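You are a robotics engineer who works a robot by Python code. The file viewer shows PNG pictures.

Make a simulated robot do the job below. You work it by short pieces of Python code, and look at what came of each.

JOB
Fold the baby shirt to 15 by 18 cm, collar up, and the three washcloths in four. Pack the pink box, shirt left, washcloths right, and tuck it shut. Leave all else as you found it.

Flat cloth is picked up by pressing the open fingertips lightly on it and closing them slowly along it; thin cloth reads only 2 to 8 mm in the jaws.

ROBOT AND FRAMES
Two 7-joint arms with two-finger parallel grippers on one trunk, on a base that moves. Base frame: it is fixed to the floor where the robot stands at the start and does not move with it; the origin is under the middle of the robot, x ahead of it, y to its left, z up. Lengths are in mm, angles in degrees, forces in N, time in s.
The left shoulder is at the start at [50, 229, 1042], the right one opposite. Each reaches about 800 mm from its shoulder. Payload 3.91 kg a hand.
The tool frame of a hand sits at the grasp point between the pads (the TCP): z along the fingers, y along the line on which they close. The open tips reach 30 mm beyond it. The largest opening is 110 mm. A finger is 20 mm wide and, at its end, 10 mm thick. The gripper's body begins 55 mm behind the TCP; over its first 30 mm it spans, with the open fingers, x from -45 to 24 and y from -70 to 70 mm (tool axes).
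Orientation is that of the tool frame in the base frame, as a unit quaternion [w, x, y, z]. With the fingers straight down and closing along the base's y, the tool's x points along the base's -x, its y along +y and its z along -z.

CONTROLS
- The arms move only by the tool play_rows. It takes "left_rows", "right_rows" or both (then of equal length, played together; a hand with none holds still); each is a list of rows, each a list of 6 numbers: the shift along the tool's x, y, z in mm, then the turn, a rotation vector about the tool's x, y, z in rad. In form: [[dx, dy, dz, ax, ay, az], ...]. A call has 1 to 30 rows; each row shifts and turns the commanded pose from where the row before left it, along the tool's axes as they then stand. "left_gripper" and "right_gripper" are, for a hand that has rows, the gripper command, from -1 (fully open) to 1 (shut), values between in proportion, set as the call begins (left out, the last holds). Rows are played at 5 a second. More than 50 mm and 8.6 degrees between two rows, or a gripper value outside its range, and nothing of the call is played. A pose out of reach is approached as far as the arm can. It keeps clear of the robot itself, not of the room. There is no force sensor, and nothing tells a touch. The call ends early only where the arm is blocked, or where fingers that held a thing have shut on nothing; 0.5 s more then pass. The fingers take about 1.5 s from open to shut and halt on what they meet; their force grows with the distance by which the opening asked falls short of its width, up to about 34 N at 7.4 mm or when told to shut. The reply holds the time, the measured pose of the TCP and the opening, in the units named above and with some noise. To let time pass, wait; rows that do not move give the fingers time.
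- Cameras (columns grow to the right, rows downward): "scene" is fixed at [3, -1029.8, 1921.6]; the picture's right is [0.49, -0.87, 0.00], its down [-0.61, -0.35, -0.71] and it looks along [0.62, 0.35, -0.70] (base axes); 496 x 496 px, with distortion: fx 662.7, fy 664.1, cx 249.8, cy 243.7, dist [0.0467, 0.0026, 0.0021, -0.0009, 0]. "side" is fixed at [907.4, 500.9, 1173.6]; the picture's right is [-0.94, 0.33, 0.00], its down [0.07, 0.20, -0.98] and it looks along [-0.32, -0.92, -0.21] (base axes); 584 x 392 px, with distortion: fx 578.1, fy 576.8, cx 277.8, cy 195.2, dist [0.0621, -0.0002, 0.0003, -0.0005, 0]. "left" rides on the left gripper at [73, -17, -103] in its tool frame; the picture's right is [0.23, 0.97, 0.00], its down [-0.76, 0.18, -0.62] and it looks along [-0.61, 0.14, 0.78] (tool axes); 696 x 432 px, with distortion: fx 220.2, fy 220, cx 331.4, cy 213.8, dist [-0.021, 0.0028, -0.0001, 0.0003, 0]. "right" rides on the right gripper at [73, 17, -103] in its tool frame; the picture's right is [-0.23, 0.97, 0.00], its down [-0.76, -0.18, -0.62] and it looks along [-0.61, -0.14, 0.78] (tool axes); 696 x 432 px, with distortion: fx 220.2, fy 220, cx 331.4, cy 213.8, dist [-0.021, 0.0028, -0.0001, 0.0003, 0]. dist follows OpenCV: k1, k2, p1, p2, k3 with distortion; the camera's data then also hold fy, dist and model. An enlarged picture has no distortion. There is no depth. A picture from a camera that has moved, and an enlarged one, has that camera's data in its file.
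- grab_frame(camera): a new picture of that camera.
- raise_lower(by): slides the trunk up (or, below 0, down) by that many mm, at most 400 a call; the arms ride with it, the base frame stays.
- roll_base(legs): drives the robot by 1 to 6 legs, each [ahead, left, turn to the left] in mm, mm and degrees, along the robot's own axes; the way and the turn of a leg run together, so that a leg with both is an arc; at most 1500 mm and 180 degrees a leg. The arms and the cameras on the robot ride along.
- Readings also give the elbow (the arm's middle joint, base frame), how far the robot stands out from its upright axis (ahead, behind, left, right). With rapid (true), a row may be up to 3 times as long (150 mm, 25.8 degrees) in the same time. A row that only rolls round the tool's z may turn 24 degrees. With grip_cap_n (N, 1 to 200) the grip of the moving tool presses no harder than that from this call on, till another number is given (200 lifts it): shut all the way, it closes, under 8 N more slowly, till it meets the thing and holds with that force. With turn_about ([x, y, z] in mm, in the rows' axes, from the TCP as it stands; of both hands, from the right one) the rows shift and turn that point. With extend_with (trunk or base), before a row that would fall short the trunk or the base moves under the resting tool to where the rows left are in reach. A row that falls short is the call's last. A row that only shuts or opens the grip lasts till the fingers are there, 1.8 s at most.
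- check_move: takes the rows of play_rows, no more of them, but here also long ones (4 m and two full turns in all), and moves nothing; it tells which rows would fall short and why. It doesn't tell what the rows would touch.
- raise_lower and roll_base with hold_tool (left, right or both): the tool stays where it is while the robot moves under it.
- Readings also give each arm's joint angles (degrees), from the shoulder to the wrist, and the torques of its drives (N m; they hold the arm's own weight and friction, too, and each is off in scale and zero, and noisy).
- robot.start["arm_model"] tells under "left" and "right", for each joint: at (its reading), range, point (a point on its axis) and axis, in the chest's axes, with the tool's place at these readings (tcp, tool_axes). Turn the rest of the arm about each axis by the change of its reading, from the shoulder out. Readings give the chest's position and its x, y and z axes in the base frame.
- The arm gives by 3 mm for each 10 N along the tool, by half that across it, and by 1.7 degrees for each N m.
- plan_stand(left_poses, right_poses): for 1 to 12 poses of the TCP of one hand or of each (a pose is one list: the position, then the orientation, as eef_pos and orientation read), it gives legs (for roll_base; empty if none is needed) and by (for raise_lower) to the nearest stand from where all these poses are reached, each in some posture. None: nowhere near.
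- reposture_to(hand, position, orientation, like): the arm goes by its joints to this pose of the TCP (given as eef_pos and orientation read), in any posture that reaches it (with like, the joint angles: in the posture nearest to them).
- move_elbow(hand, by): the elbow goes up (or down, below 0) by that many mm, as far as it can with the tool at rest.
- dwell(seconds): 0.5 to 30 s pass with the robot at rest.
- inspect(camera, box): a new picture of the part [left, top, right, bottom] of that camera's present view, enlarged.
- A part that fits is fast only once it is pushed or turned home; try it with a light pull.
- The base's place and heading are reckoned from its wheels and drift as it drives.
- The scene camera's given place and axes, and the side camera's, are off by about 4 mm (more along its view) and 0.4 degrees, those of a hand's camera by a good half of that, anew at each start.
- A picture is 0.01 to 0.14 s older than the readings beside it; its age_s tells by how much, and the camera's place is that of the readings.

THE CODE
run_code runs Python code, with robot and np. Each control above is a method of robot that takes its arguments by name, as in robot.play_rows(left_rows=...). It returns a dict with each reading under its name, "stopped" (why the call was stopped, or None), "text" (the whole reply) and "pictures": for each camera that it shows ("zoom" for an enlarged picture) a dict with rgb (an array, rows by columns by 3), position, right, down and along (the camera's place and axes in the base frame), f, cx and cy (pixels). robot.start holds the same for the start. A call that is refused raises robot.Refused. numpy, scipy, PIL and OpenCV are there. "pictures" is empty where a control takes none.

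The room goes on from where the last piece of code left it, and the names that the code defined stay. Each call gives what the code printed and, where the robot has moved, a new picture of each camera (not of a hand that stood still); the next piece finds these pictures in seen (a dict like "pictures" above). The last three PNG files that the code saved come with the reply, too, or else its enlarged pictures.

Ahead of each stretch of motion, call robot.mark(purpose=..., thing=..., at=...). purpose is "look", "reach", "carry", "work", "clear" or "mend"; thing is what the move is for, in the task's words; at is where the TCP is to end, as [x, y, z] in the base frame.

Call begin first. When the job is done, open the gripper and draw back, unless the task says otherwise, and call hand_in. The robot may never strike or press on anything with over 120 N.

Request:
begin()

```text
The code runs in /workdir/runs/start0.
t: 0.0
left_eef_pos: [416.4, -37.3, 932.9]
left_orientation: [0.002, -0.002, 1.0, 0.002]
left_grip_width: 110.0
left_joint angles: [97.0, 8.4, -83.7, 90.0, 96.8, -97.4, 82.8]
left_joint torques: [13.65, 0.67, 6.32, -0.8, -0.03, 0.04, -0.03]
left_elbow: [357.2, 254.1, 1082.1]
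right_eef_pos: [314.8, -483.5, 984.6]
right_orientation: [-0.001, -0.002, 1.0, -0.003]
right_grip_width: 110.0
right_joint angles: [23.4, 115.9, -18.1, 108.3, 114.5, -89.6, 8.6]
right_joint torques: [4.85, 9.47, 5.42, -2.42, 0.0, -0.07, -0.03]
right_elbow: [16.0, -510.2, 1169.0]
trunk travel left (down, up): [-262.0, 241.0]
robot x, y, heading: [-2.8, 3.4, -0.0]
stands out: [460.0, 300.0, 310.0, 580.0]
chest position: [0.1, 0.1, 1042.6]
chest axes: [[1.0, 0.0, 0.0], [0.0, 1.0, 0.0], [0.0, 0.0, 1.0]]
at 0 s; pictures: scene, right, left, side
```

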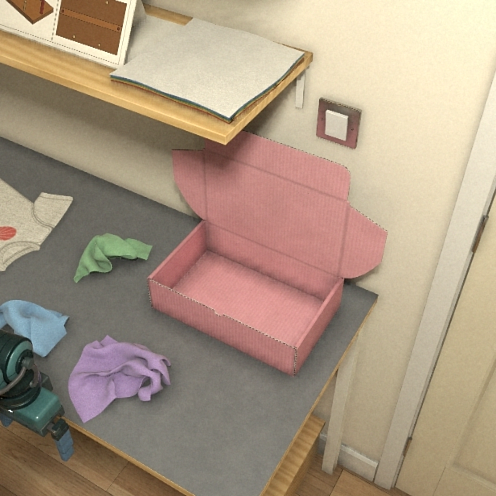

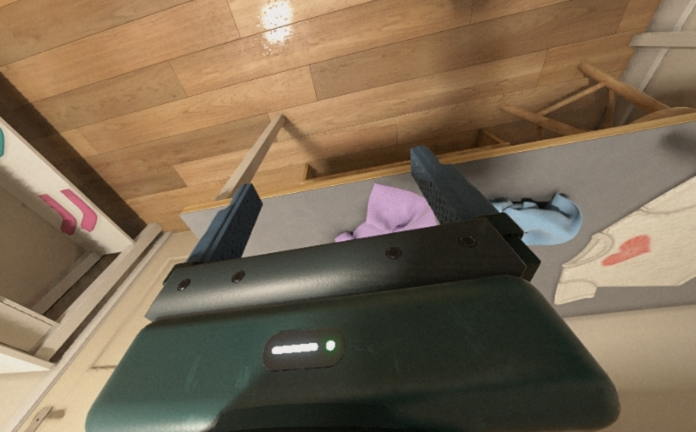

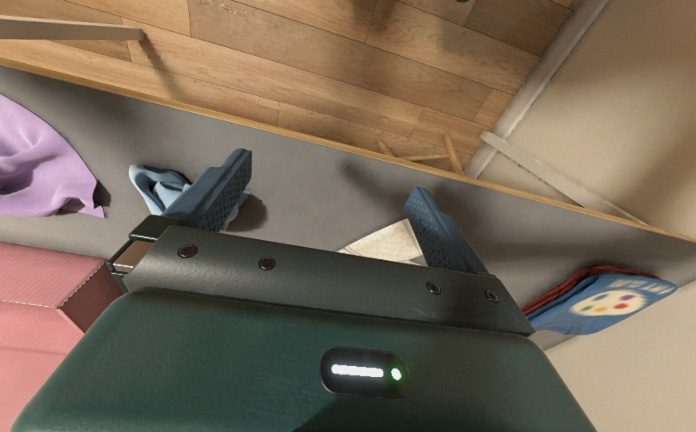

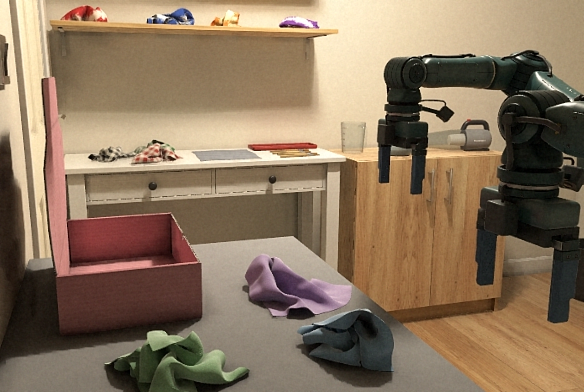

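```python
import json, numpy as np, cv2
from PIL import Image
s=robot.start
for k,v in s.items():
    if k=='pictures':
        for c,p in v.items():
            print(c,{kk:(vv if kk!='rgb' else vv.shape) for kk,vv in p.items()})
    else: print(k, v)
for c,p in s['pictures'].items():
    Image.fromarray(p['rgb']).resize((p['rgb'].shape[1]*2,p['rgb'].shape[0]*2),Image.LANCZOS).save(f'start_{c}.png')
print([m for m in dir(robot) if not m.startswith('_')])
```

```text
stopped None
text t: 0.0
left_eef_pos: [416.4, -37.3, 932.9]
left_orientation: [0.002, -0.002, 1.0, 0.002]
left_grip_width: 110.0
left_joint angles: [97.0, 8.4, -83.7, 90.0, 96.8, -97.4, 82.8]
left_joint torques: [13.65, 0.67, 6.32, -0.8, -0.03, 0.04, -0.03]
left_elbow: [357.2, 254.1, 1082.1]
right_eef_pos: [314.8, -483.5, 984.6]
right_orientation: [-0.001, -0.002, 1.0, -0.003]
right_grip_width: 110.0
right_joint angles: [23.4, 115.9, -18.1, 108.3, 114.5, -89.6, 8.6]
right_joint torques: [4.85, 9.47, 5.42, -2.42, 0.0, -0.07, -0.03]
right_elbow: [16.0, -510.2, 1169.0]
trunk travel left (down, up): [-262.0, 241.0]
robot x, y, heading: [-2.8, 3.4, -0.0]
stands out: [460.0, 300.0, 310.0, 580.0]
chest position: [0.1, 0.1, 1042.6]
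chest axes: [[1.0, 0.0, 0.0], [0.0, 1.0, 0.0], [0.0, 0.0, 1.0]]
t 0.0
left_eef_pos [416.4, -37.3, 932.9]
left_orientation [0.002, -0.002, 1.0, 0.002]
left_grip_width 110.0
left_joint angles [97.0, 8.4, -83.7, 90.0, 96.8, -97.4, 82.8]
left_joint torques [13.65, 0.67, 6.32, -0.8, -0.03, 0.04, -0.03]
left_elbow [357.2, 254.1, 1082.1]
right_eef_pos [314.8, -483.5, 984.6]
right_orientation [-0.001, -0.002, 1.0, -0.003]
right_grip_width 110.0
right_joint angles [23.4, 115.9, -18.1, 108.3, 114.5, -89.6, 8.6]
right_joint torques [4.85, 9.47, 5.42, -2.42, 0.0, -0.07, -0.03]
right_elbow [16.0, -510.2, 1169.0]
trunk travel left (down, up) [-262.0, 241.0]
robot x, y, heading [-2.8, 3.4, -0.0]
stands out [460.0, 300.0, 310.0, 580.0]
chest position [0.1, 0.1, 1042.6]
chest axes [[1.0, 0.0, 0.0], [0.0, 1.0, 0.0], [0.0, 0.0, 1.0]]
scene {'position': array([    3. , -1029.8,  1921.6]), 'right': array([ 0.4932, -0.8699,  0.    ]), 'down': array([-0.6112, -0.3465, -0.7116]), 'along': array([ 0.6191,  0.3509, -0.7026]), 'f': 662.7, 'cx': 249.8, 'cy': 243.7, 'fy': 664.1, 'dist': array([ 0.0467,  0.0026,  0.0021, -0.0009,  0.    ]), 'model': 'radial', 'age_s': 0.106, 'rgb': (496, 496, 3)}
right {'position': array([ 242.6, -466.5, 1087.7]), 'right': array([ 0.2236,  0.9747, -0.0063]), 'down': array([ 0.7637, -0.1712,  0.6225]), 'along': array([ 0.6056, -0.144 , -0.7826]), 'f': 220.2, 'cx': 331.4, 'cy': 213.8, 'fy': 220.0, 'dist': array([-0.021 ,  0.0028, -0.0001,  0.0003,  0.    ]), 'model': 'radial', 'age_s': 0.133, 'rgb': (432, 696, 3)}
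left {'position': array([ 342.8,  -54.7, 1034.5]), 'right': array([-0.2334,  0.9724,  0.002 ]), 'down': array([0.7588, 0.1808, 0.6258]), 'along': array([ 0.6081,  0.1476, -0.7799]), 'f': 220.2, 'cx': 331.4, 'cy': 213.8, 'fy': 220.0, 'dist': array([-0.021 ,  0.0028, -0.0001,  0.0003,  0.    ]), 'model': 'radial', 'age_s': 0.131, 'rgb': (432, 696, 3)}
side {'position': array([ 907.4,  500.9, 1173.6]), 'right': array([-0.9438,  0.3306,  0.    ]), 'down': array([ 0.0684,  0.1953, -0.9784]), 'along': array([-0.3235, -0.9233, -0.2069]), 'f': 578.1, 'cx': 277.8, 'cy': 195.2, 'fy': 576.8, 'dist': array([ 0.0621, -0.0002,  0.0003, -0.0005,  0.    ]), 'model': 'radial', 'age_s': 0.105, 'rgb': (392, 584, 3)}
arm_model {'left': {'at': [96.99, 8.37, -83.66, 89.98, 96.79, -97.45, 82.76], 'range': [[-66.0, 170.0], [-23.0, 147.0], [-147.0, 147.0], [2.0, 144.0], [-164.0, 164.0], [-115.0, 115.0], [-172.0, 172.0]], 'point': [[50.0, 164.6, 0.0], [50.0, 229.0, 0.0], [141.3, 242.5, 11.2], [357.0, 254.5, 39.8], [389.2, 163.0, 54.5], [415.8, -37.6, 80.4], [416.0, -37.4, 25.4]], 'axis': [[0.0, -1.0, 0.0], [-0.1216, 0.0, 0.9926], [-0.982, -0.1456, -0.1203], [0.1368, -0.1092, -0.9845], [-0.1305, 0.9832, -0.1272], [-0.9913, -0.132, -0.003], [-0.0027, -0.0027, 1.0]], 'slides': [False, False, False, False, False, False, False], 'tcp': [416.3, -37.1, -109.6], 'tool_axes': [[-1.0, -0.0059, -0.0027], [-0.0059, 1.0, 0.0027], [0.0027, 0.0027, -1.0]]}, 'right': {'at': [23.41, 115.94, -18.07, 108.25, 114.47, -89.6, 8.6], 'range': [[-66.0, 170.0], [-23.0, 147.0], [-147.0, 147.0], [2.0, 144.0], [-164.0, 164.0], [-115.0, 115.0], [-172.0, 172.0]], 'point': [[50.0, -164.6, 0.0], [50.0, -229.0, 0.0], [33.8, -312.6, 37.3], [15.8, -510.5, 126.9], [113.5, -513.7, 134.3], [315.1, -482.6, 132.2], [315.0, -482.9, 77.2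]], 'axis': [[0.0, -1.0, 0.0], [-0.9177, 0.0, -0.3973], [-0.1738, -0.8993, 0.4014], [-0.055, 0.4159, 0.9078], [0.9882, 0.1528, -0.0101], [0.1528, -0.9882, 0.0056], [-0.0022, -0.0061, -1.0]], 'slides': [False, False, False, False, False, False, False], 'tcp': [314.7, -483.7, -57.8], 'tool_axes': [[-1.0, -0.0033, 0.0023], [-0.0033, 1.0, -0.0061], [-0.0022, -0.0061, -1.0]]}}
['Refused', 'start']
at 0 s; pictures: start_right.png, start_left.png, start_side.png
```

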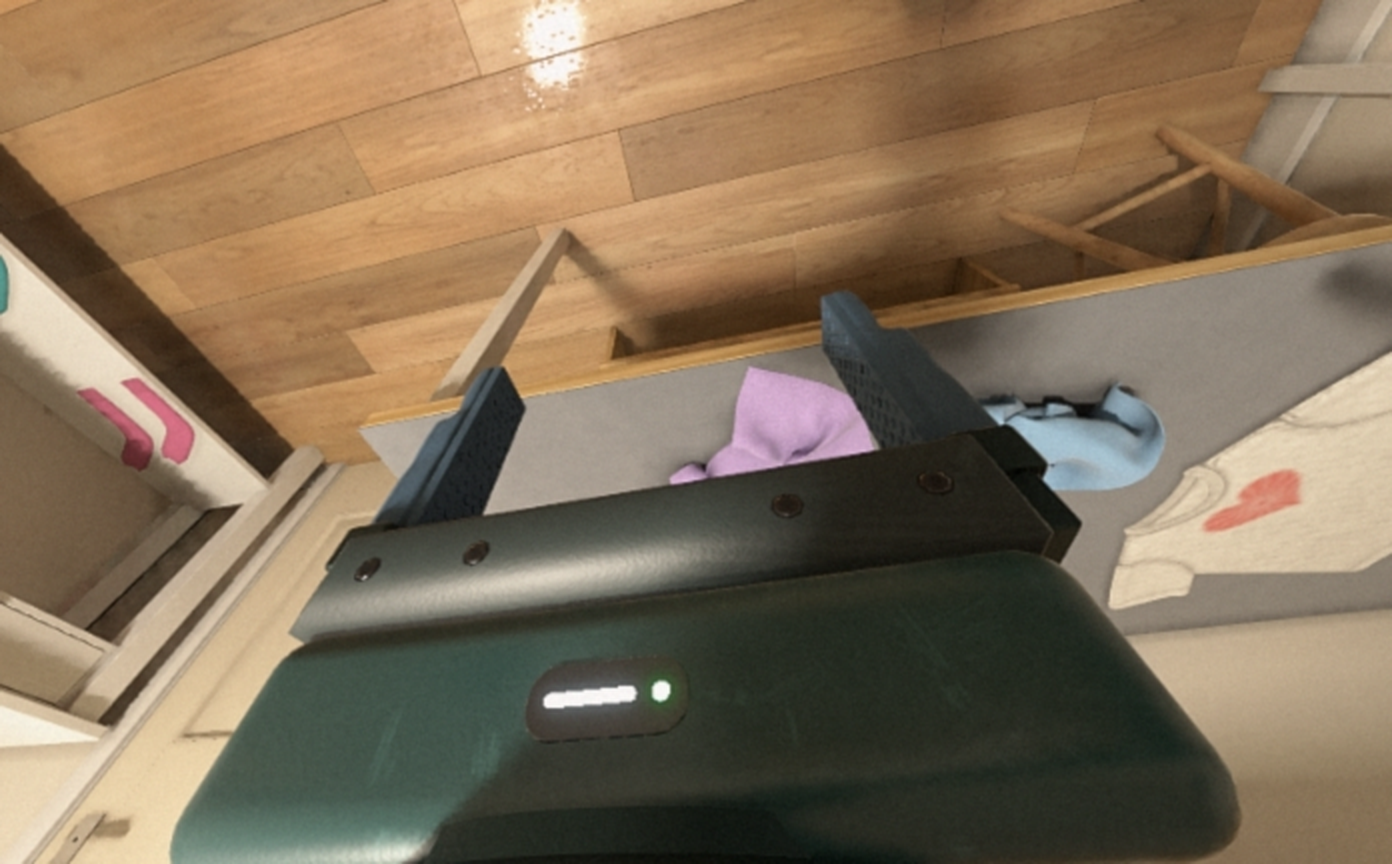

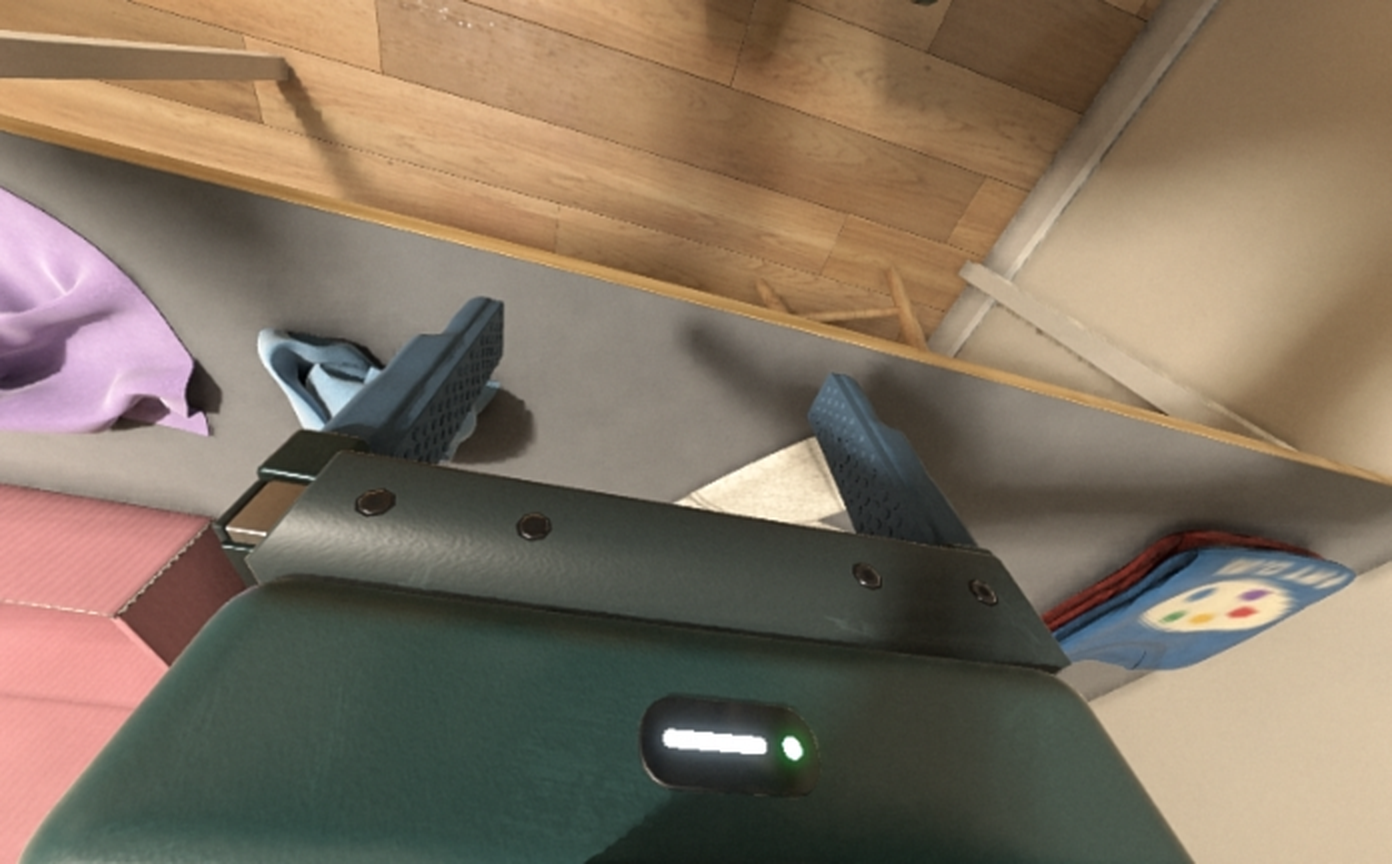

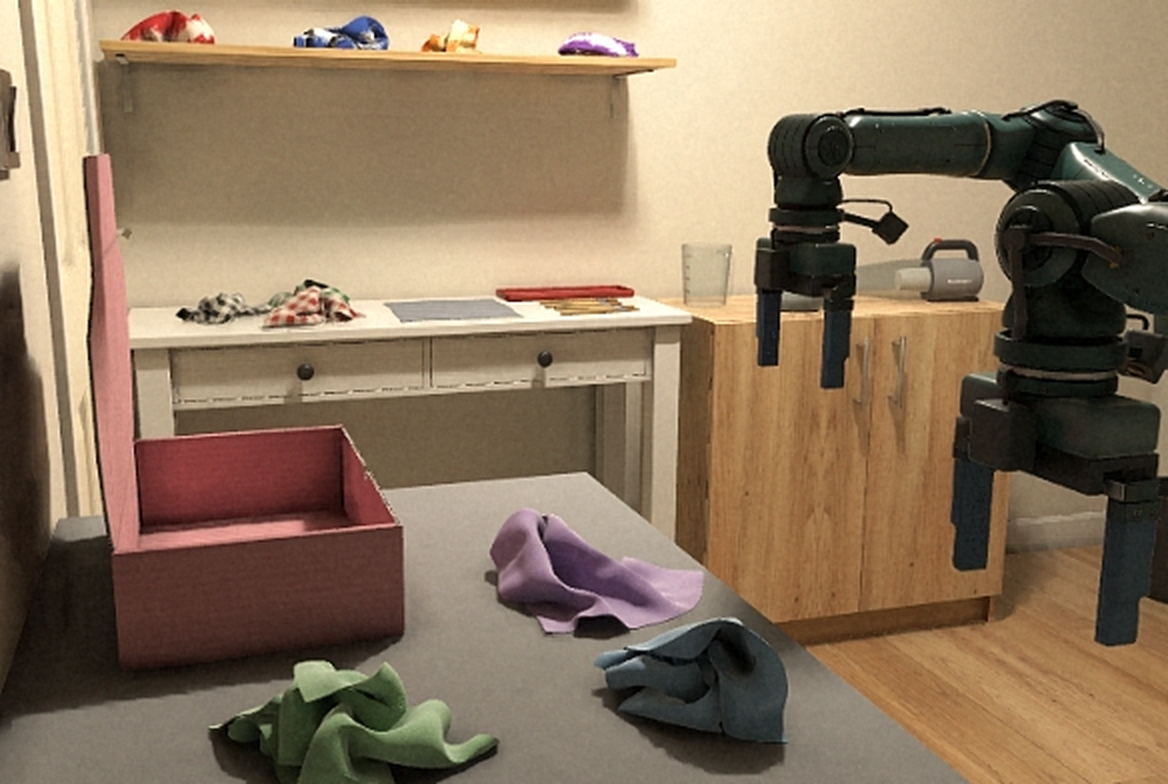

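```python
def zoom(cam,box,name=None):
    r=robot.inspect(camera=cam,box=box)
    p=r['pictures']['zoom']
    if name: Image.fromarray(p['rgb']).save(name)
    return p
z1=zoom('scene',[130,120,400,390],'z1.png')
z2=zoom('scene',[0,160,200,440],'z2.png')
z3=zoom('side',[20,60,260,345],'z3.png')
for z in (z1,z2,z3): print({k:(v if k!='rgb' else v.shape) for k,v in z.items()})
```

```text
{'position': array([    3. , -1029.8,  1921.6]), 'right': array([ 0.4932, -0.8699,  0.    ]), 'down': array([-0.6112, -0.3465, -0.7116]), 'along': array([ 0.6191,  0.3509, -0.7026]), 'f': 1219.7, 'cx': 219.9, 'cy': 227.6, 'age_s': 0.106, 'rgb': (496, 496, 3)}
{'position': array([    3. , -1029.8,  1921.6]), 'right': array([ 0.4932, -0.8699,  0.    ]), 'down': array([-0.6112, -0.3465, -0.7116]), 'along': array([ 0.6191,  0.3509, -0.7026]), 'f': 1181.6, 'cx': 447.2, 'cy': 148.9, 'age_s': 0.106, 'rgb': (496, 496, 3)}
{'position': array([ 907.4,  500.9, 1173.6]), 'right': array([-0.9438,  0.3306,  0.    ]), 'down': array([ 0.0684,  0.1953, -0.9784]), 'along': array([-0.3235, -0.9233, -0.2069]), 'f': 795.3, 'cx': 418.5, 'cy': 185.8, 'age_s': 0.105, 'rgb': (391, 584, 3)}
at 0 s; pictures: z1.png, z2.png, z3.png
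```

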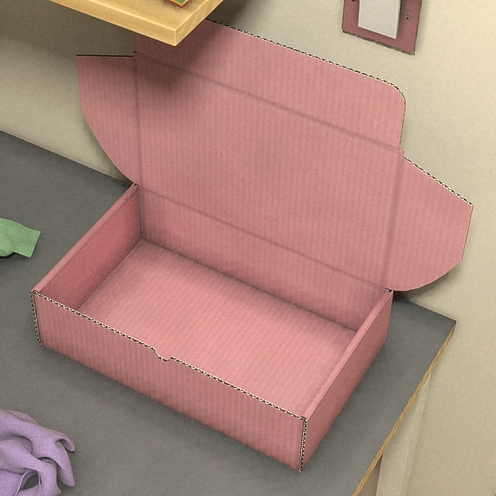

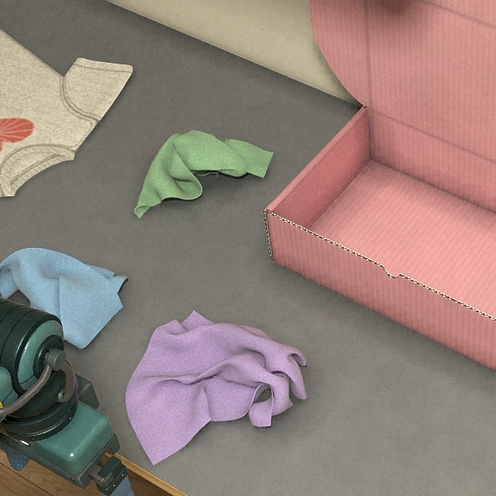

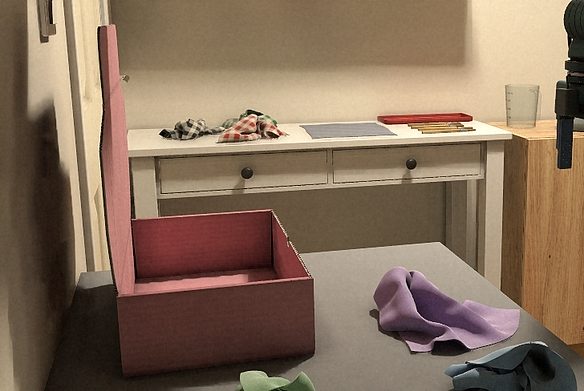

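```python
from scipy.spatial.transform import Rotation as Rot, Slerp
from PIL import ImageDraw
def Kd(p):
    K=np.array([[p['f'],0,p['cx']],[0,p.get('fy',p['f']),p['cy']],[0,0,1.]])
    d=np.array(p.get('dist',np.zeros(5)),float)
    return K,d
def Rc(p):
    M=np.array([p['right'],p['down'],p['along']],float)
    U,S,Vt=np.linalg.svd(M); return U@Vt
def ray(p,u,v):
    K,d=Kd(p)
    x=cv2.undistortPoints(np.array([[[u,v]]],float),K,d)[0,0]
    r=Rc(p).T@np.array([x[0],x[1],1.]); return np.array(p['position'],float), r/np.linalg.norm(r)
def onz(p,u,v,z):
    o,r=ray(p,u,v); return o+r*(z-o[2])/r[2]
def proj(p,X):
    X=np.atleast_2d(np.array(X,float)); K,d=Kd(p)
    c=(X-np.array(p['position']))@Rc(p).T
    x=c[:,0]/c[:,2]; y=c[:,1]/c[:,2]; r2=x*x+y*y
    k=1+d[0]*r2+d[1]*r2*r2+d[4]*r2**3
    xd=x*k+2*d[2]*x*y+d[3]*(r2+2*x*x); yd=y*k+d[2]*(r2+2*y*y)+2*d[3]*x*y
    uv=np.stack([K[0,0]*xd+K[0,2],K[1,1]*yd+K[1,2]],1)
    uv[(c[:,2]<=1)|(r2>6)]=-1e4
    return uv
def tri(*obs):
    A=np.zeros((3,3));b=np.zeros(3);rs=[]
    for p,u,v in obs:
        o,r=ray(p,u,v);M=np.eye(3)-np.outer(r,r);A+=M;b+=M@o;rs.append((o,M))
    X=np.linalg.solve(A,b)
    return X.round(1),[round(float(np.linalg.norm(M@(X-o))),1) for o,M in rs]
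def ortho(p,z,x0,x1,y0,y1,s=1.5,name=None,grid=50,marks=None):
    # picture: up = +x, left = +y
    H=int((x1-x0)*s);W=int((y1-y0)*s)
    yy,xx=np.meshgrid(y1-(np.arange(W)+.5)/s,x1-(np.arange(H)+.5)/s)
    uv=proj(p,np.stack([xx.ravel(),yy.ravel(),np.full(xx.size,z)],1)).astype(np.float32)
    im=cv2.remap(p['rgb'],uv[:,0].reshape(H,W),uv[:,1].reshape(H,W),cv2.INTER_CUBIC)
    raw=im.copy()
    if grid:
        ov=im.copy()
        for x in range(int(np.ceil(x0/grid))*grid,int(x1)+1,grid):
            r=int((x1-x)*s); cv2.line(ov,(0,r),(W,r),(255,255,0),1)
        for y in range(int(np.ceil(y0/grid))*grid,int(y1)+1,grid):
            c=int((y1-y)*s); cv2.line(ov,(c,0),(c,H),(255,255,0),1)
        im=cv2.addWeighted(ov,.3,im,.7,0)
        for x in range(int(np.ceil(x0/grid))*grid,int(x1)+1,grid):
            cv2.putText(im,str(x),(2,int((x1-x)*s)-2),0,.4,(255,255,0),1,cv2.LINE_AA)
        for y in range(int(np.ceil(y0/grid))*grid,int(y1)+1,grid):
            cv2.putText(im,str(y),(int((y1-y)*s)+2,12),0,.4,(255,255,0),1,cv2.LINE_AA)
    if marks is not None:
        for m in marks: cv2.circle(im,(int((y1-m[1])*s),int((x1-m[0])*s)),3,(255,0,0),-1)
    if name: Image.fromarray(im).save(name)
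    return raw
S=s['pictures']
print('box front-left top',tri((z1,33,291),(z3,313,279)))
print('box front-left bottom',tri((z1,40,343),(z3,314,352)))
print('box front-right top',tri((z1,305,420),(z3,271,209)))
print('box back-left top',tri((z1,135,183),(z3,119,295)))
print('box back-right top',tri((z1,392,290),(z3,131,219)))
print('table back right',tri((z1,456,321),(z3,80,272)))
print('purple corner',tri((z2,154,464),(z3,520,309)))
print('green corner',tri((z2,137,217),(S['side'],249,371)))
```

```text
box front-left top (array([ 729.5, -370.6,  875.6]), [2.5, 2.5])
box front-left bottom (array([ 729.2, -370.8,  784.2]), [4.2, 4.2])
box front-right top (array([ 721. , -727.9,  876.4]), [3.0, 3.0])
box back-left top (array([ 941.2, -375.8,  879.2]), [2.2, 2.2])
box back-right top (array([ 931.7, -732.6,  878. ]), [0.3, 0.3])
table back right (array([1011.6, -795.1,  782.6]), [3.0, 3.0])
purple corner (array([ 431.9, -425.6,  782.4]), [3.2, 3.2])
green corner (array([ 704.5, -175.5,  784.1]), [6.2, 6.2])
at 0 s; pictures: none, as the robot has not moved
```

```python
ZT=783
ortho(S['scene'],ZT,350,1100,-850,350,1.1,'o1.png');
ortho(S['right'],ZT,350,1100,-850,900,0.8,'o2.png');
ortho(S['left'],ZT,350,1100,-600,1200,0.8,'o3.png');
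```

```text
at 0 s; pictures: o1.png, o2.png, o3.png
```

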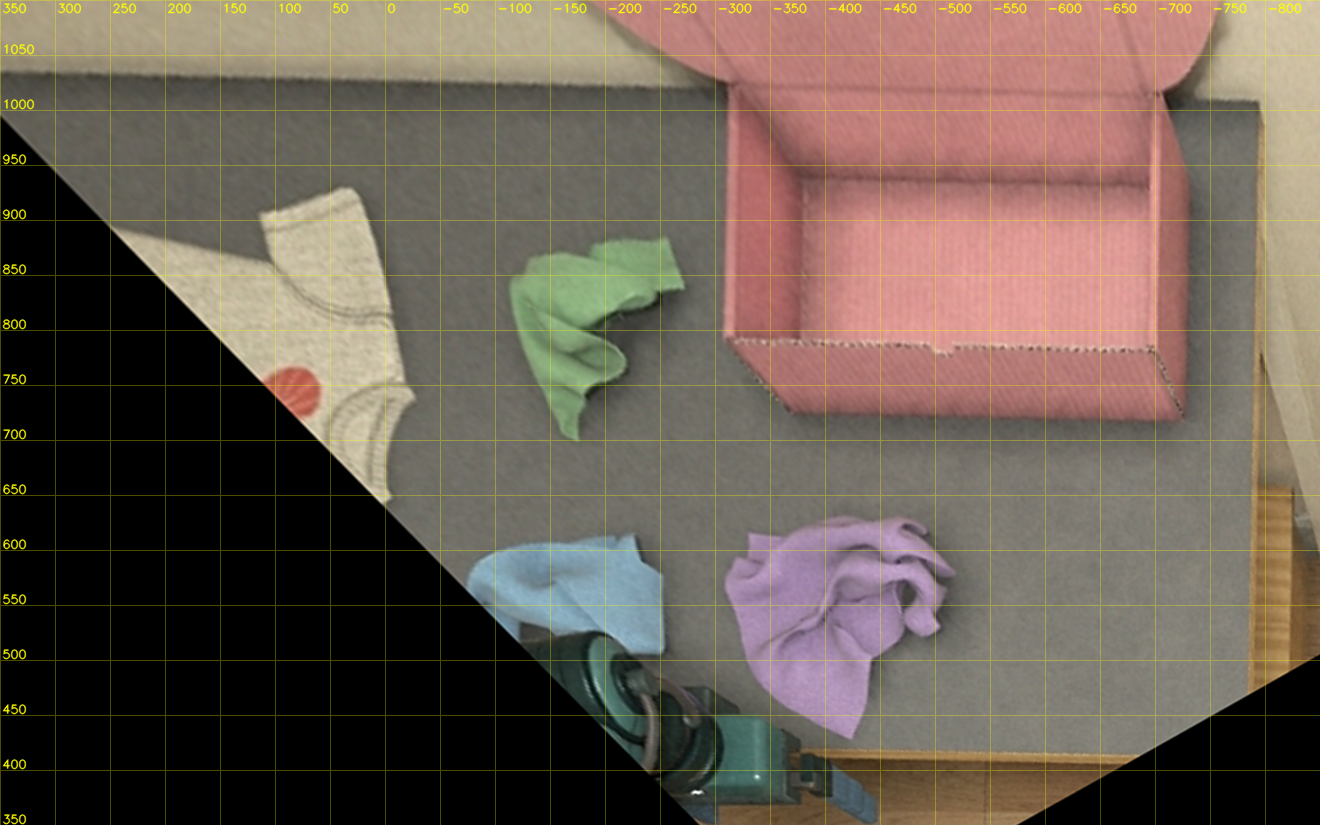

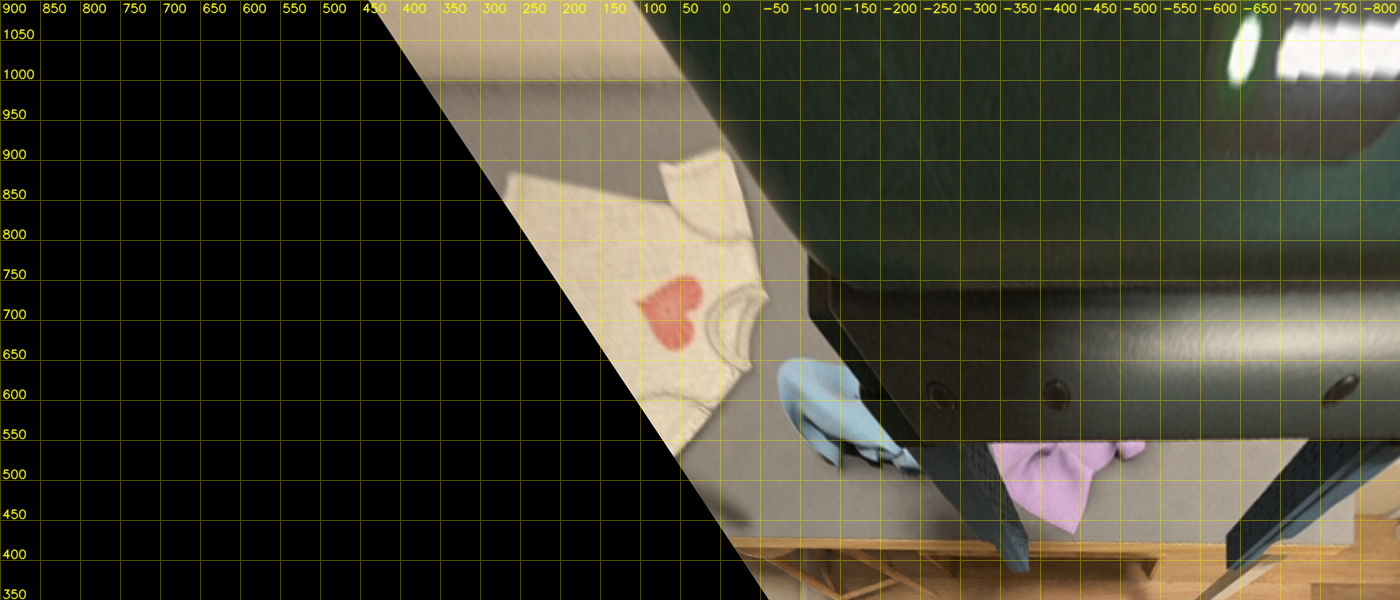

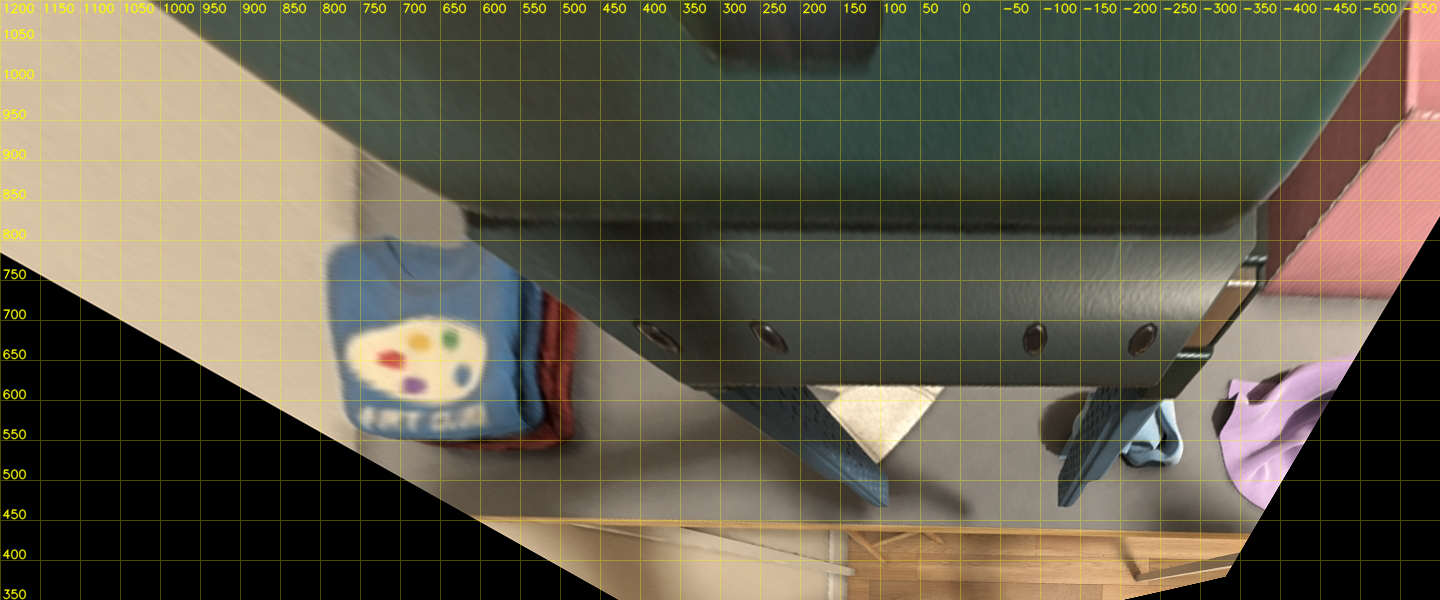

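```python
def onx(p,u,v,x):
    o,r=ray(p,u,v); return o+r*(x-o[0])/r[0]
def ony(p,u,v,y):
    o,r=ray(p,u,v); return o+r*(y-o[1])/r[1]
b=onx(S['scene'],312,55,1018); print('shelf back top',b)
print('shelf front top',onz(S['scene'],226,133,b[2]), onz(S['scene'],0,47,b[2]))
print('switch',onx(S['scene'],338,123,1010))
print('lid top', onx(z1,405,92,945), onx(z1,403,152,942), onx(z1,473,204,942), onx(z1,461,264,942),onx(z1,77,55,950),onx(z1,135,55,950))
print('lid tri',tri((z1,473,204),(z3,101,108)))
R_=S['right'];L_=S['left']
for n,(u,v) in dict(leg=(282,116),crate1=(307,164),crate2=(481,129),ch1=(503,107),ch2=(582,66)).items(): print(n,onz(R_,u,v,0).round())
for n,(u,v) in dict(leg=(143,34),ch1=(380,141),ch2=(443,133),leg2=(484,135),base=(462,1)).items(): print('L',n,onz(L_,u,v,0).round())
za=zoom('right',[250,40,696,260],'z1.png')
zb=zoom('right',[500,150,696,330],'z2.png')
zc=zoom('left',[300,0,696,260],'z3.png')
```

```text
shelf back top [1018.         -584.74474258 1315.39251935]
shelf front top [ 732.94504712 -573.2149441  1315.39251935] [ 757.8458708   -75.33161089 1315.39251935]
switch [1010.         -652.38295084 1195.92805942]
lid top [ 945.         -711.49501731 1150.70365384] [ 942.         -719.17121136 1075.73376001] [ 942.         -802.98036677 1039.47458845] [ 942.         -803.05050035  948.29265003] [ 950.         -296.07161157 1041.67265304] [ 950.         -380.07174153 1072.4180325 ]
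lid tri (array([ 958.8, -800.4, 1033.6]), [7.3, 7.3])
leg [ 462. -762.    0.]
crate1 [ 723. -718.    0.]
crate2 [730. 159.   0.]
ch1 [646. 241.   0.]
ch2 [545. 528.   0.]
L leg [ 483. -734.    0.]
L ch1 [662. 263.   0.]
L ch2 [556. 536.   0.]
L leg2 [517. 731.   0.]
L base [132. 358.   0.]
at 0 s; pictures: z1.png, z2.png, z3.png
```

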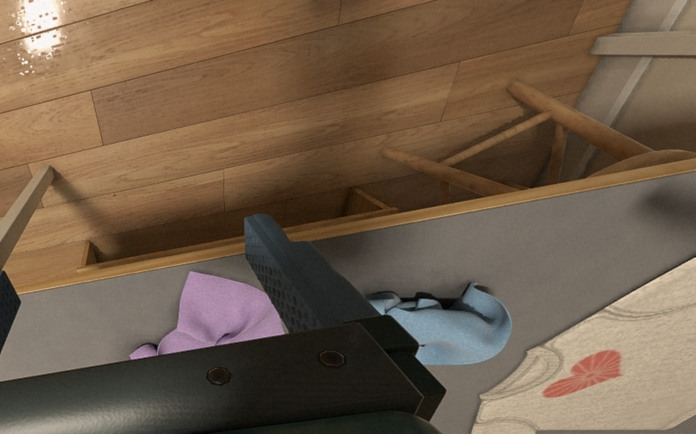

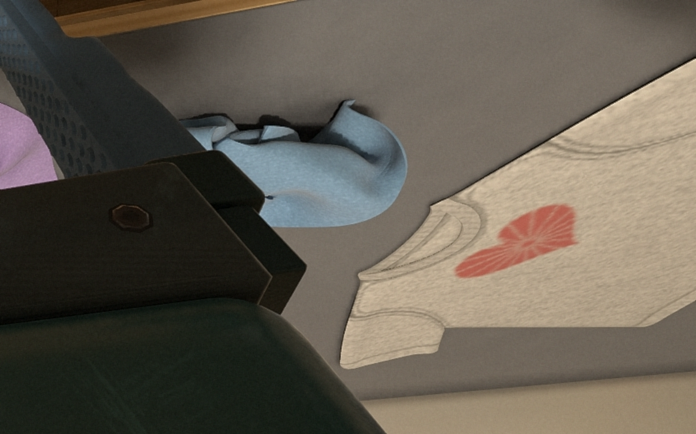

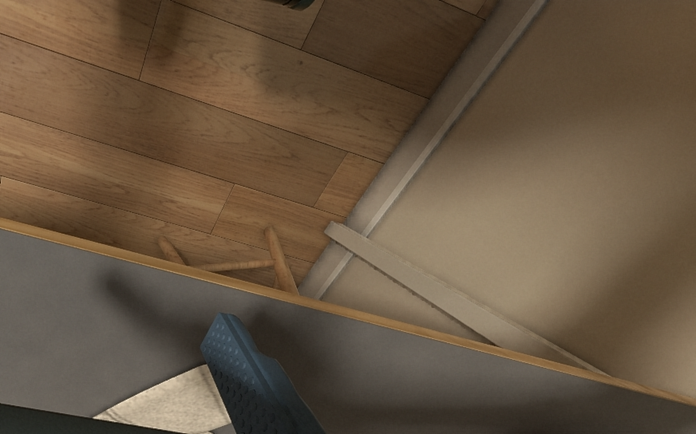

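```python
def zoom2(specs,name,scale=1.4):
    ps=[zoom(c,b) for c,b in specs]
    H=int(max(p['rgb'].shape[0] for p in ps)*scale)
    ims=[cv2.resize(p['rgb'],None,fx=scale,fy=scale,interpolation=cv2.INTER_CUBIC) for p in ps]
    ims=[np.pad(i,((0,max(0,H+1-i.shape[0])),(0,0),(0,0)))[:H] for i in ims]
    Image.fromarray(np.hstack(ims)).save(name); return ps
pp=zoom2([('scene',[60,320,180,440]),('side',[235,235,365,325])],'z1.png')
pg=zoom2([('scene',[68,210,160,302]),('side',[95,305,255,392])],'z2.png')
pb=zoom2([('scene',[0,285,85,370]),('side',[288,295,403,380])],'z3.png')
```

```text
at 0 s; pictures: z1.png, z2.png, z3.png
```

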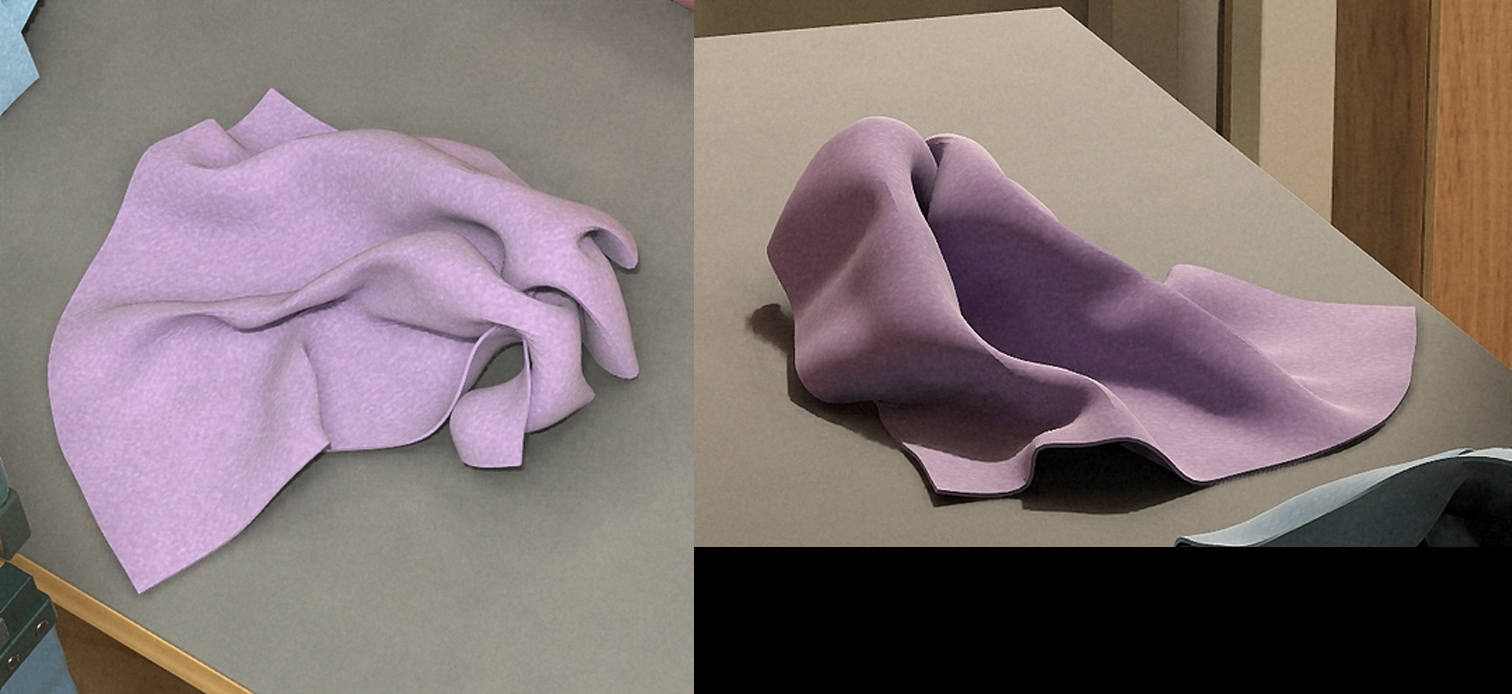

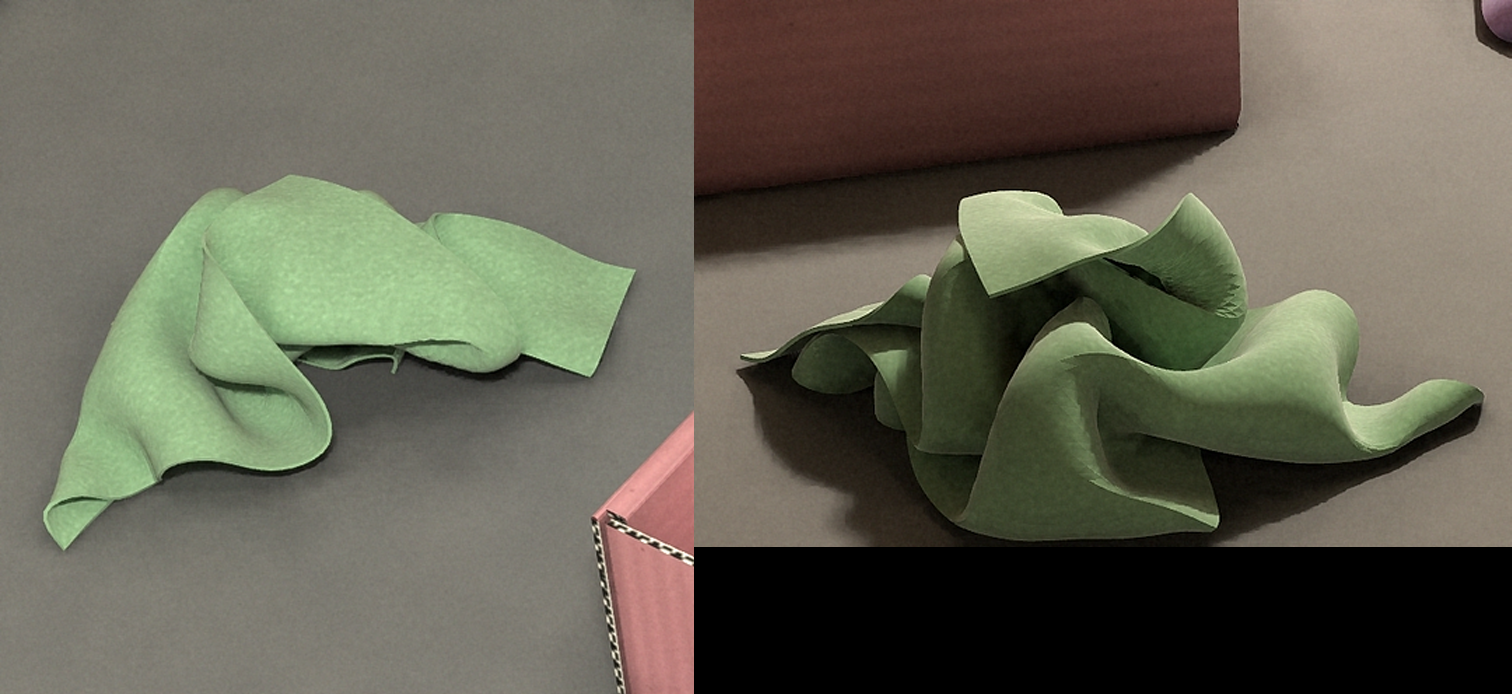

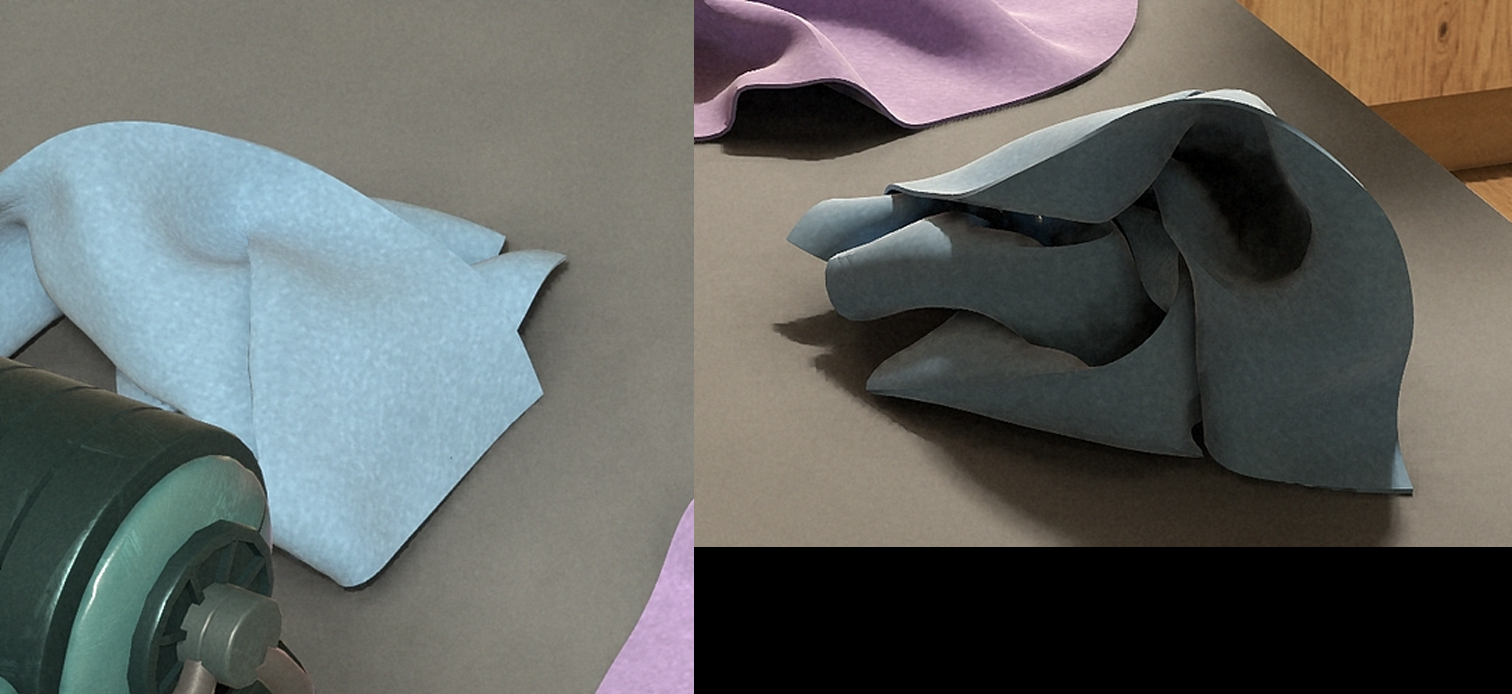

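```python
AM=robot.start['arm_model']
R0=np.diag([-1.,1,-1])
def q2R(q): return Rot.from_quat([q[1],q[2],q[3],q[0]]).as_matrix()
def R2q(R):
    q=Rot.from_matrix(R).as_quat(); return [float(q[3]),float(q[0]),float(q[1]),float(q[2])]
def rv(v): return Rot.from_rotvec(np.radians(np.array(v,float))).as_matrix()
def ori(yaw=0,tilt=0,tdir=0):
    # fingers down, turned by yaw; tips then swung by tilt toward heading tdir
    a=np.radians(tdir); ax=np.array([np.sin(a),-np.cos(a),0])
    return rv(ax*tilt)@rv([0,0,yaw])@R0
def tip(p,R): return (np.array(p,float)-30*R[:,2],R)   # pose from fingertip point
def fk(h,q):
    m=AM[h];R=np.eye(3);t=np.zeros(3);pts=[];axs=[]
    for i in range(7):
        p=R@np.array(m['point'][i])+t; a=R@np.array(m['axis'][i]); a/=np.linalg.norm(a)
        pts.append(p);axs.append(a)
        Ri=rv(a*(q[i]-m['at'][i])); R=Ri@R; t=Ri@(t-p)+p
    return R@np.array(m['tcp'])+t, R@np.array(m['tool_axes']).T, np.array(pts), np.array(axs)
def ik(h,p,R,q0,it=80):
    q=np.array(q0,float);rg=np.array(AM[h]['range'])
    for _ in range(it):
        pp_,RR,pts,axs=fk(h,q)
        e=np.r_[p-pp_,200*Rot.from_matrix(R@RR.T).as_rotvec()]
        if np.linalg.norm(e)<.3: break
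        J=np.vstack([np.cross(axs,pp_-pts).T,200*axs.T])
        dq=np.degrees(J.T@np.linalg.solve(J@J.T+100*np.eye(6),e))
        q=np.clip(q+dq*min(1,12/np.abs(dq).max()),rg[:,0]+1,rg[:,1]-1)
    return q,np.linalg.norm(e)
ST=dict(robot.start)
CMD={h:(np.array(ST[h+'_eef_pos'],float),q2R(ST[h+'_orientation'])) for h in('left','right')}
def meas(h): return np.array(ST[h+'_eef_pos'],float),q2R(ST[h+'_orientation'])
def row(a,b):
    return list(map(float,np.r_[a[1].T@(b[0]-a[0]),Rot.from_matrix(a[1].T@b[1]).as_rotvec()]))
def lerp(a,b,t):
    return (a[0]+(b[0]-a[0])*t, a[1]@Rot.from_rotvec(t*Rot.from_matrix(a[1].T@b[1]).as_rotvec()).as_matrix())
def chk(L=None,Rr=None):
    kw={}
    for h,W in(('left',L),('right',Rr)):
        if W is None: continue
        c=CMD[h];rows=[]
        for w in W: rows.append(row(c,w));c=w
        kw[h+'_rows']=rows
    try: return robot.check_move(**kw)['text']
    except robot.Refused as e: return 'REFUSED '+str(e)
for h in('left','right'):
    p,R,pts,axs=fk(h,AM[h]['at']); print(h,np.linalg.norm(pts[3]-pts[1]),np.linalg.norm(pts[5]-pts[3]),np.linalg.norm(p-pts[5]))
def P(x,y,z,R): return (np.array([x,y,z],float),R)
# staggered half fold, relative to the base
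print(chk([P(380,200,900,ori(0,15,0)),P(350,200,815,ori(0,15,0)),P(350,30,900,ori(0,15,0)),P(350,-140,820,ori(0,15,0))],
          [P(480,-100,900,ori(170)),P(460,200,815,ori(180)),P(460,30,900,ori(180)),P(460,-140,820,ori(180))]))
# staggered side fold
print(chk([P(560,100,900,ori(0)),P(560,130,815,ori(0)),P(560,70,870,ori(0)),P(560,0,820,ori(0))],
          [P(310,-100,900,ori(0)),P(310,210,815,ori(0)),P(310,70,950,ori(0)),P(310,-70,820,ori(0))]))
# side by side
print(chk([P(450,100,900,ori(-90)),P(550,55,815,ori(-90)),P(400,55,900,ori(-90)),P(250,55,820,ori(-90))],
          [P(450,-100,900,ori(90)),P(550,-55,815,ori(90)),P(400,-55,900,ori(90)),P(250,-55,820,ori(90))]))
```

```text
left 310.617594479128 300.7128364403489 190.00131578491767
right 310.66943847118273 300.6442914808129 190.0036052289535
right hand would fall short: row 2 (row 2: joint 2 at its end (1 is at the shoulder); short by 20.0 mm and 1.0 degrees; another posture of the arm reaches the last pose; with extend_with the robot looks for a place from which the rows are in reach)
every row is in reach
every row is in reach
at 0 s; pictures: scene, side
```

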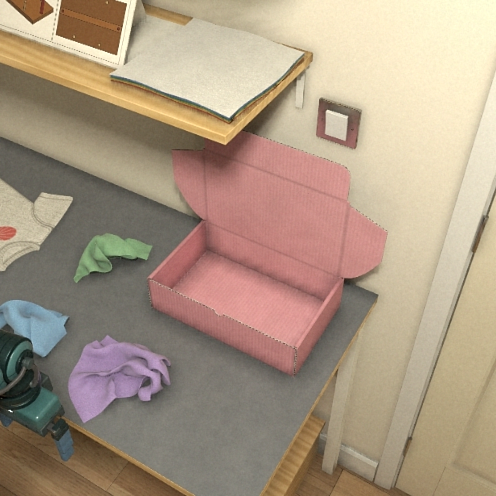

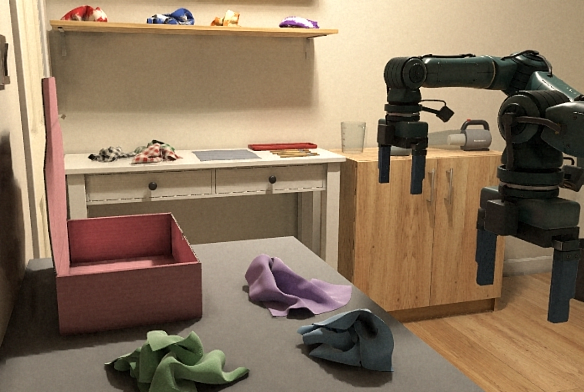

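```python
print('collide?',chk([P(450,10,900,ori(0))],[P(450,-10,900,ori(0))]))
for x in (240,200,170,140,110):
    print(x,chk([P(400,100,900,ori(-90)),P(x,55,815,ori(-90))],[P(400,-100,900,ori(90)),P(x,-55,815,ori(90))])[:200])
for x in (300,240):
  for y in (100,160,220,280):
    print('R cross',x,y,chk([P(450,450,1000,ori(0)),P(450,450,1000,ori(0))],[P(350,-100,900,ori(25)),P(x,y,815,ori(25))])[:170])
for x in (300,240):
  for y in (100,160,220):
    print('R cross high',x,y,chk([P(450,450,1000,ori(0)),P(450,450,1000,ori(0))],[P(350,-100,900,ori(25)),P(x,y,1210,ori(25))])[:170])
```

```text
collide? right hand would fall short: row 1 (row 1: the arm would meet the other arm; short by 64.0 mm and 0.0 degrees; the last pose is in reach with the trunk moved by 200.0 mm; with extend_with the robot looks for a place from which the rows are in reach)
240 every row is in reach
200 every row is in reach
170 left hand would fall short: row 2 (row 2: joint 4 at its end (1 is at the shoulder); short by 33.0 mm and 0.0 degrees; no clear posture reaches the last pose from here; it does with the base -71.0 mm 
140 left hand would fall short: row 2 (row 2: joint 4 at its end (1 is at the shoulder); short by 70.0 mm and 0.0 degrees; no clear posture reaches the last pose from here; it does with the base -71.0 mm 
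110 left hand would fall short: row 2 (row 2: joint 4 at its end (1 is at the shoulder); short by 107.0 mm and 0.0 degrees; no clear posture reaches the last pose from here; it does with the base -100.0 m
R cross 300 100 every row is in reach
R cross 300 160 every row is in reach
R cross 300 220 right hand would fall short: row 2 (row 2: joint 2 at its end (1 is at the shoulder); short by 8.0 mm and 0.0 degrees; no clear posture reaches the last pose from here; i
R cross 300 280 right hand would fall short: row 2 (row 2: joint 2 at its end (1 is at the shoulder); short by 69.0 mm and 0.0 degrees; no clear posture reaches the last pose from here; 
R cross 240 100 every row is in reach
R cross 240 160 every row is in reach
R cross 240 220 right hand would fall short: row 2 (row 2: joint 2 at its end (1 is at the shoulder); short by 18.0 mm and 0.0 degrees; no clear posture reaches the last pose from here; 
R cross 240 280 right hand would fall short: row 2 (row 2: joint 2 at its end (1 is at the shoulder); short by 78.0 mm and 0.0 degrees; no clear posture reaches the last pose from here; 
R cross high 300 100 every row is in reach
R cross high 300 160 right hand would fall short: row 2 (row 2: the arm would meet the robot's body; short by 10.0 mm and 0.0 degrees; the last pose is in reach with the trunk moved by 50.0 m
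R cross high 300 220 right hand would fall short: row 2 (row 2: the arm would meet the robot's body; short by 73.0 mm and 0.0 degrees; no clear posture reaches the last pose from here; it doe
R cross high 240 100 every row is in reach
R cross high 240 160 every row is in reach
R cross high 240 220 right hand would fall short: row 2 (row 2: the arm would meet the robot's body; short by 65.0 mm and 0.0 degrees; no clear posture reaches the last pose from here; it doe
at 0 s; pictures: scene, side
```

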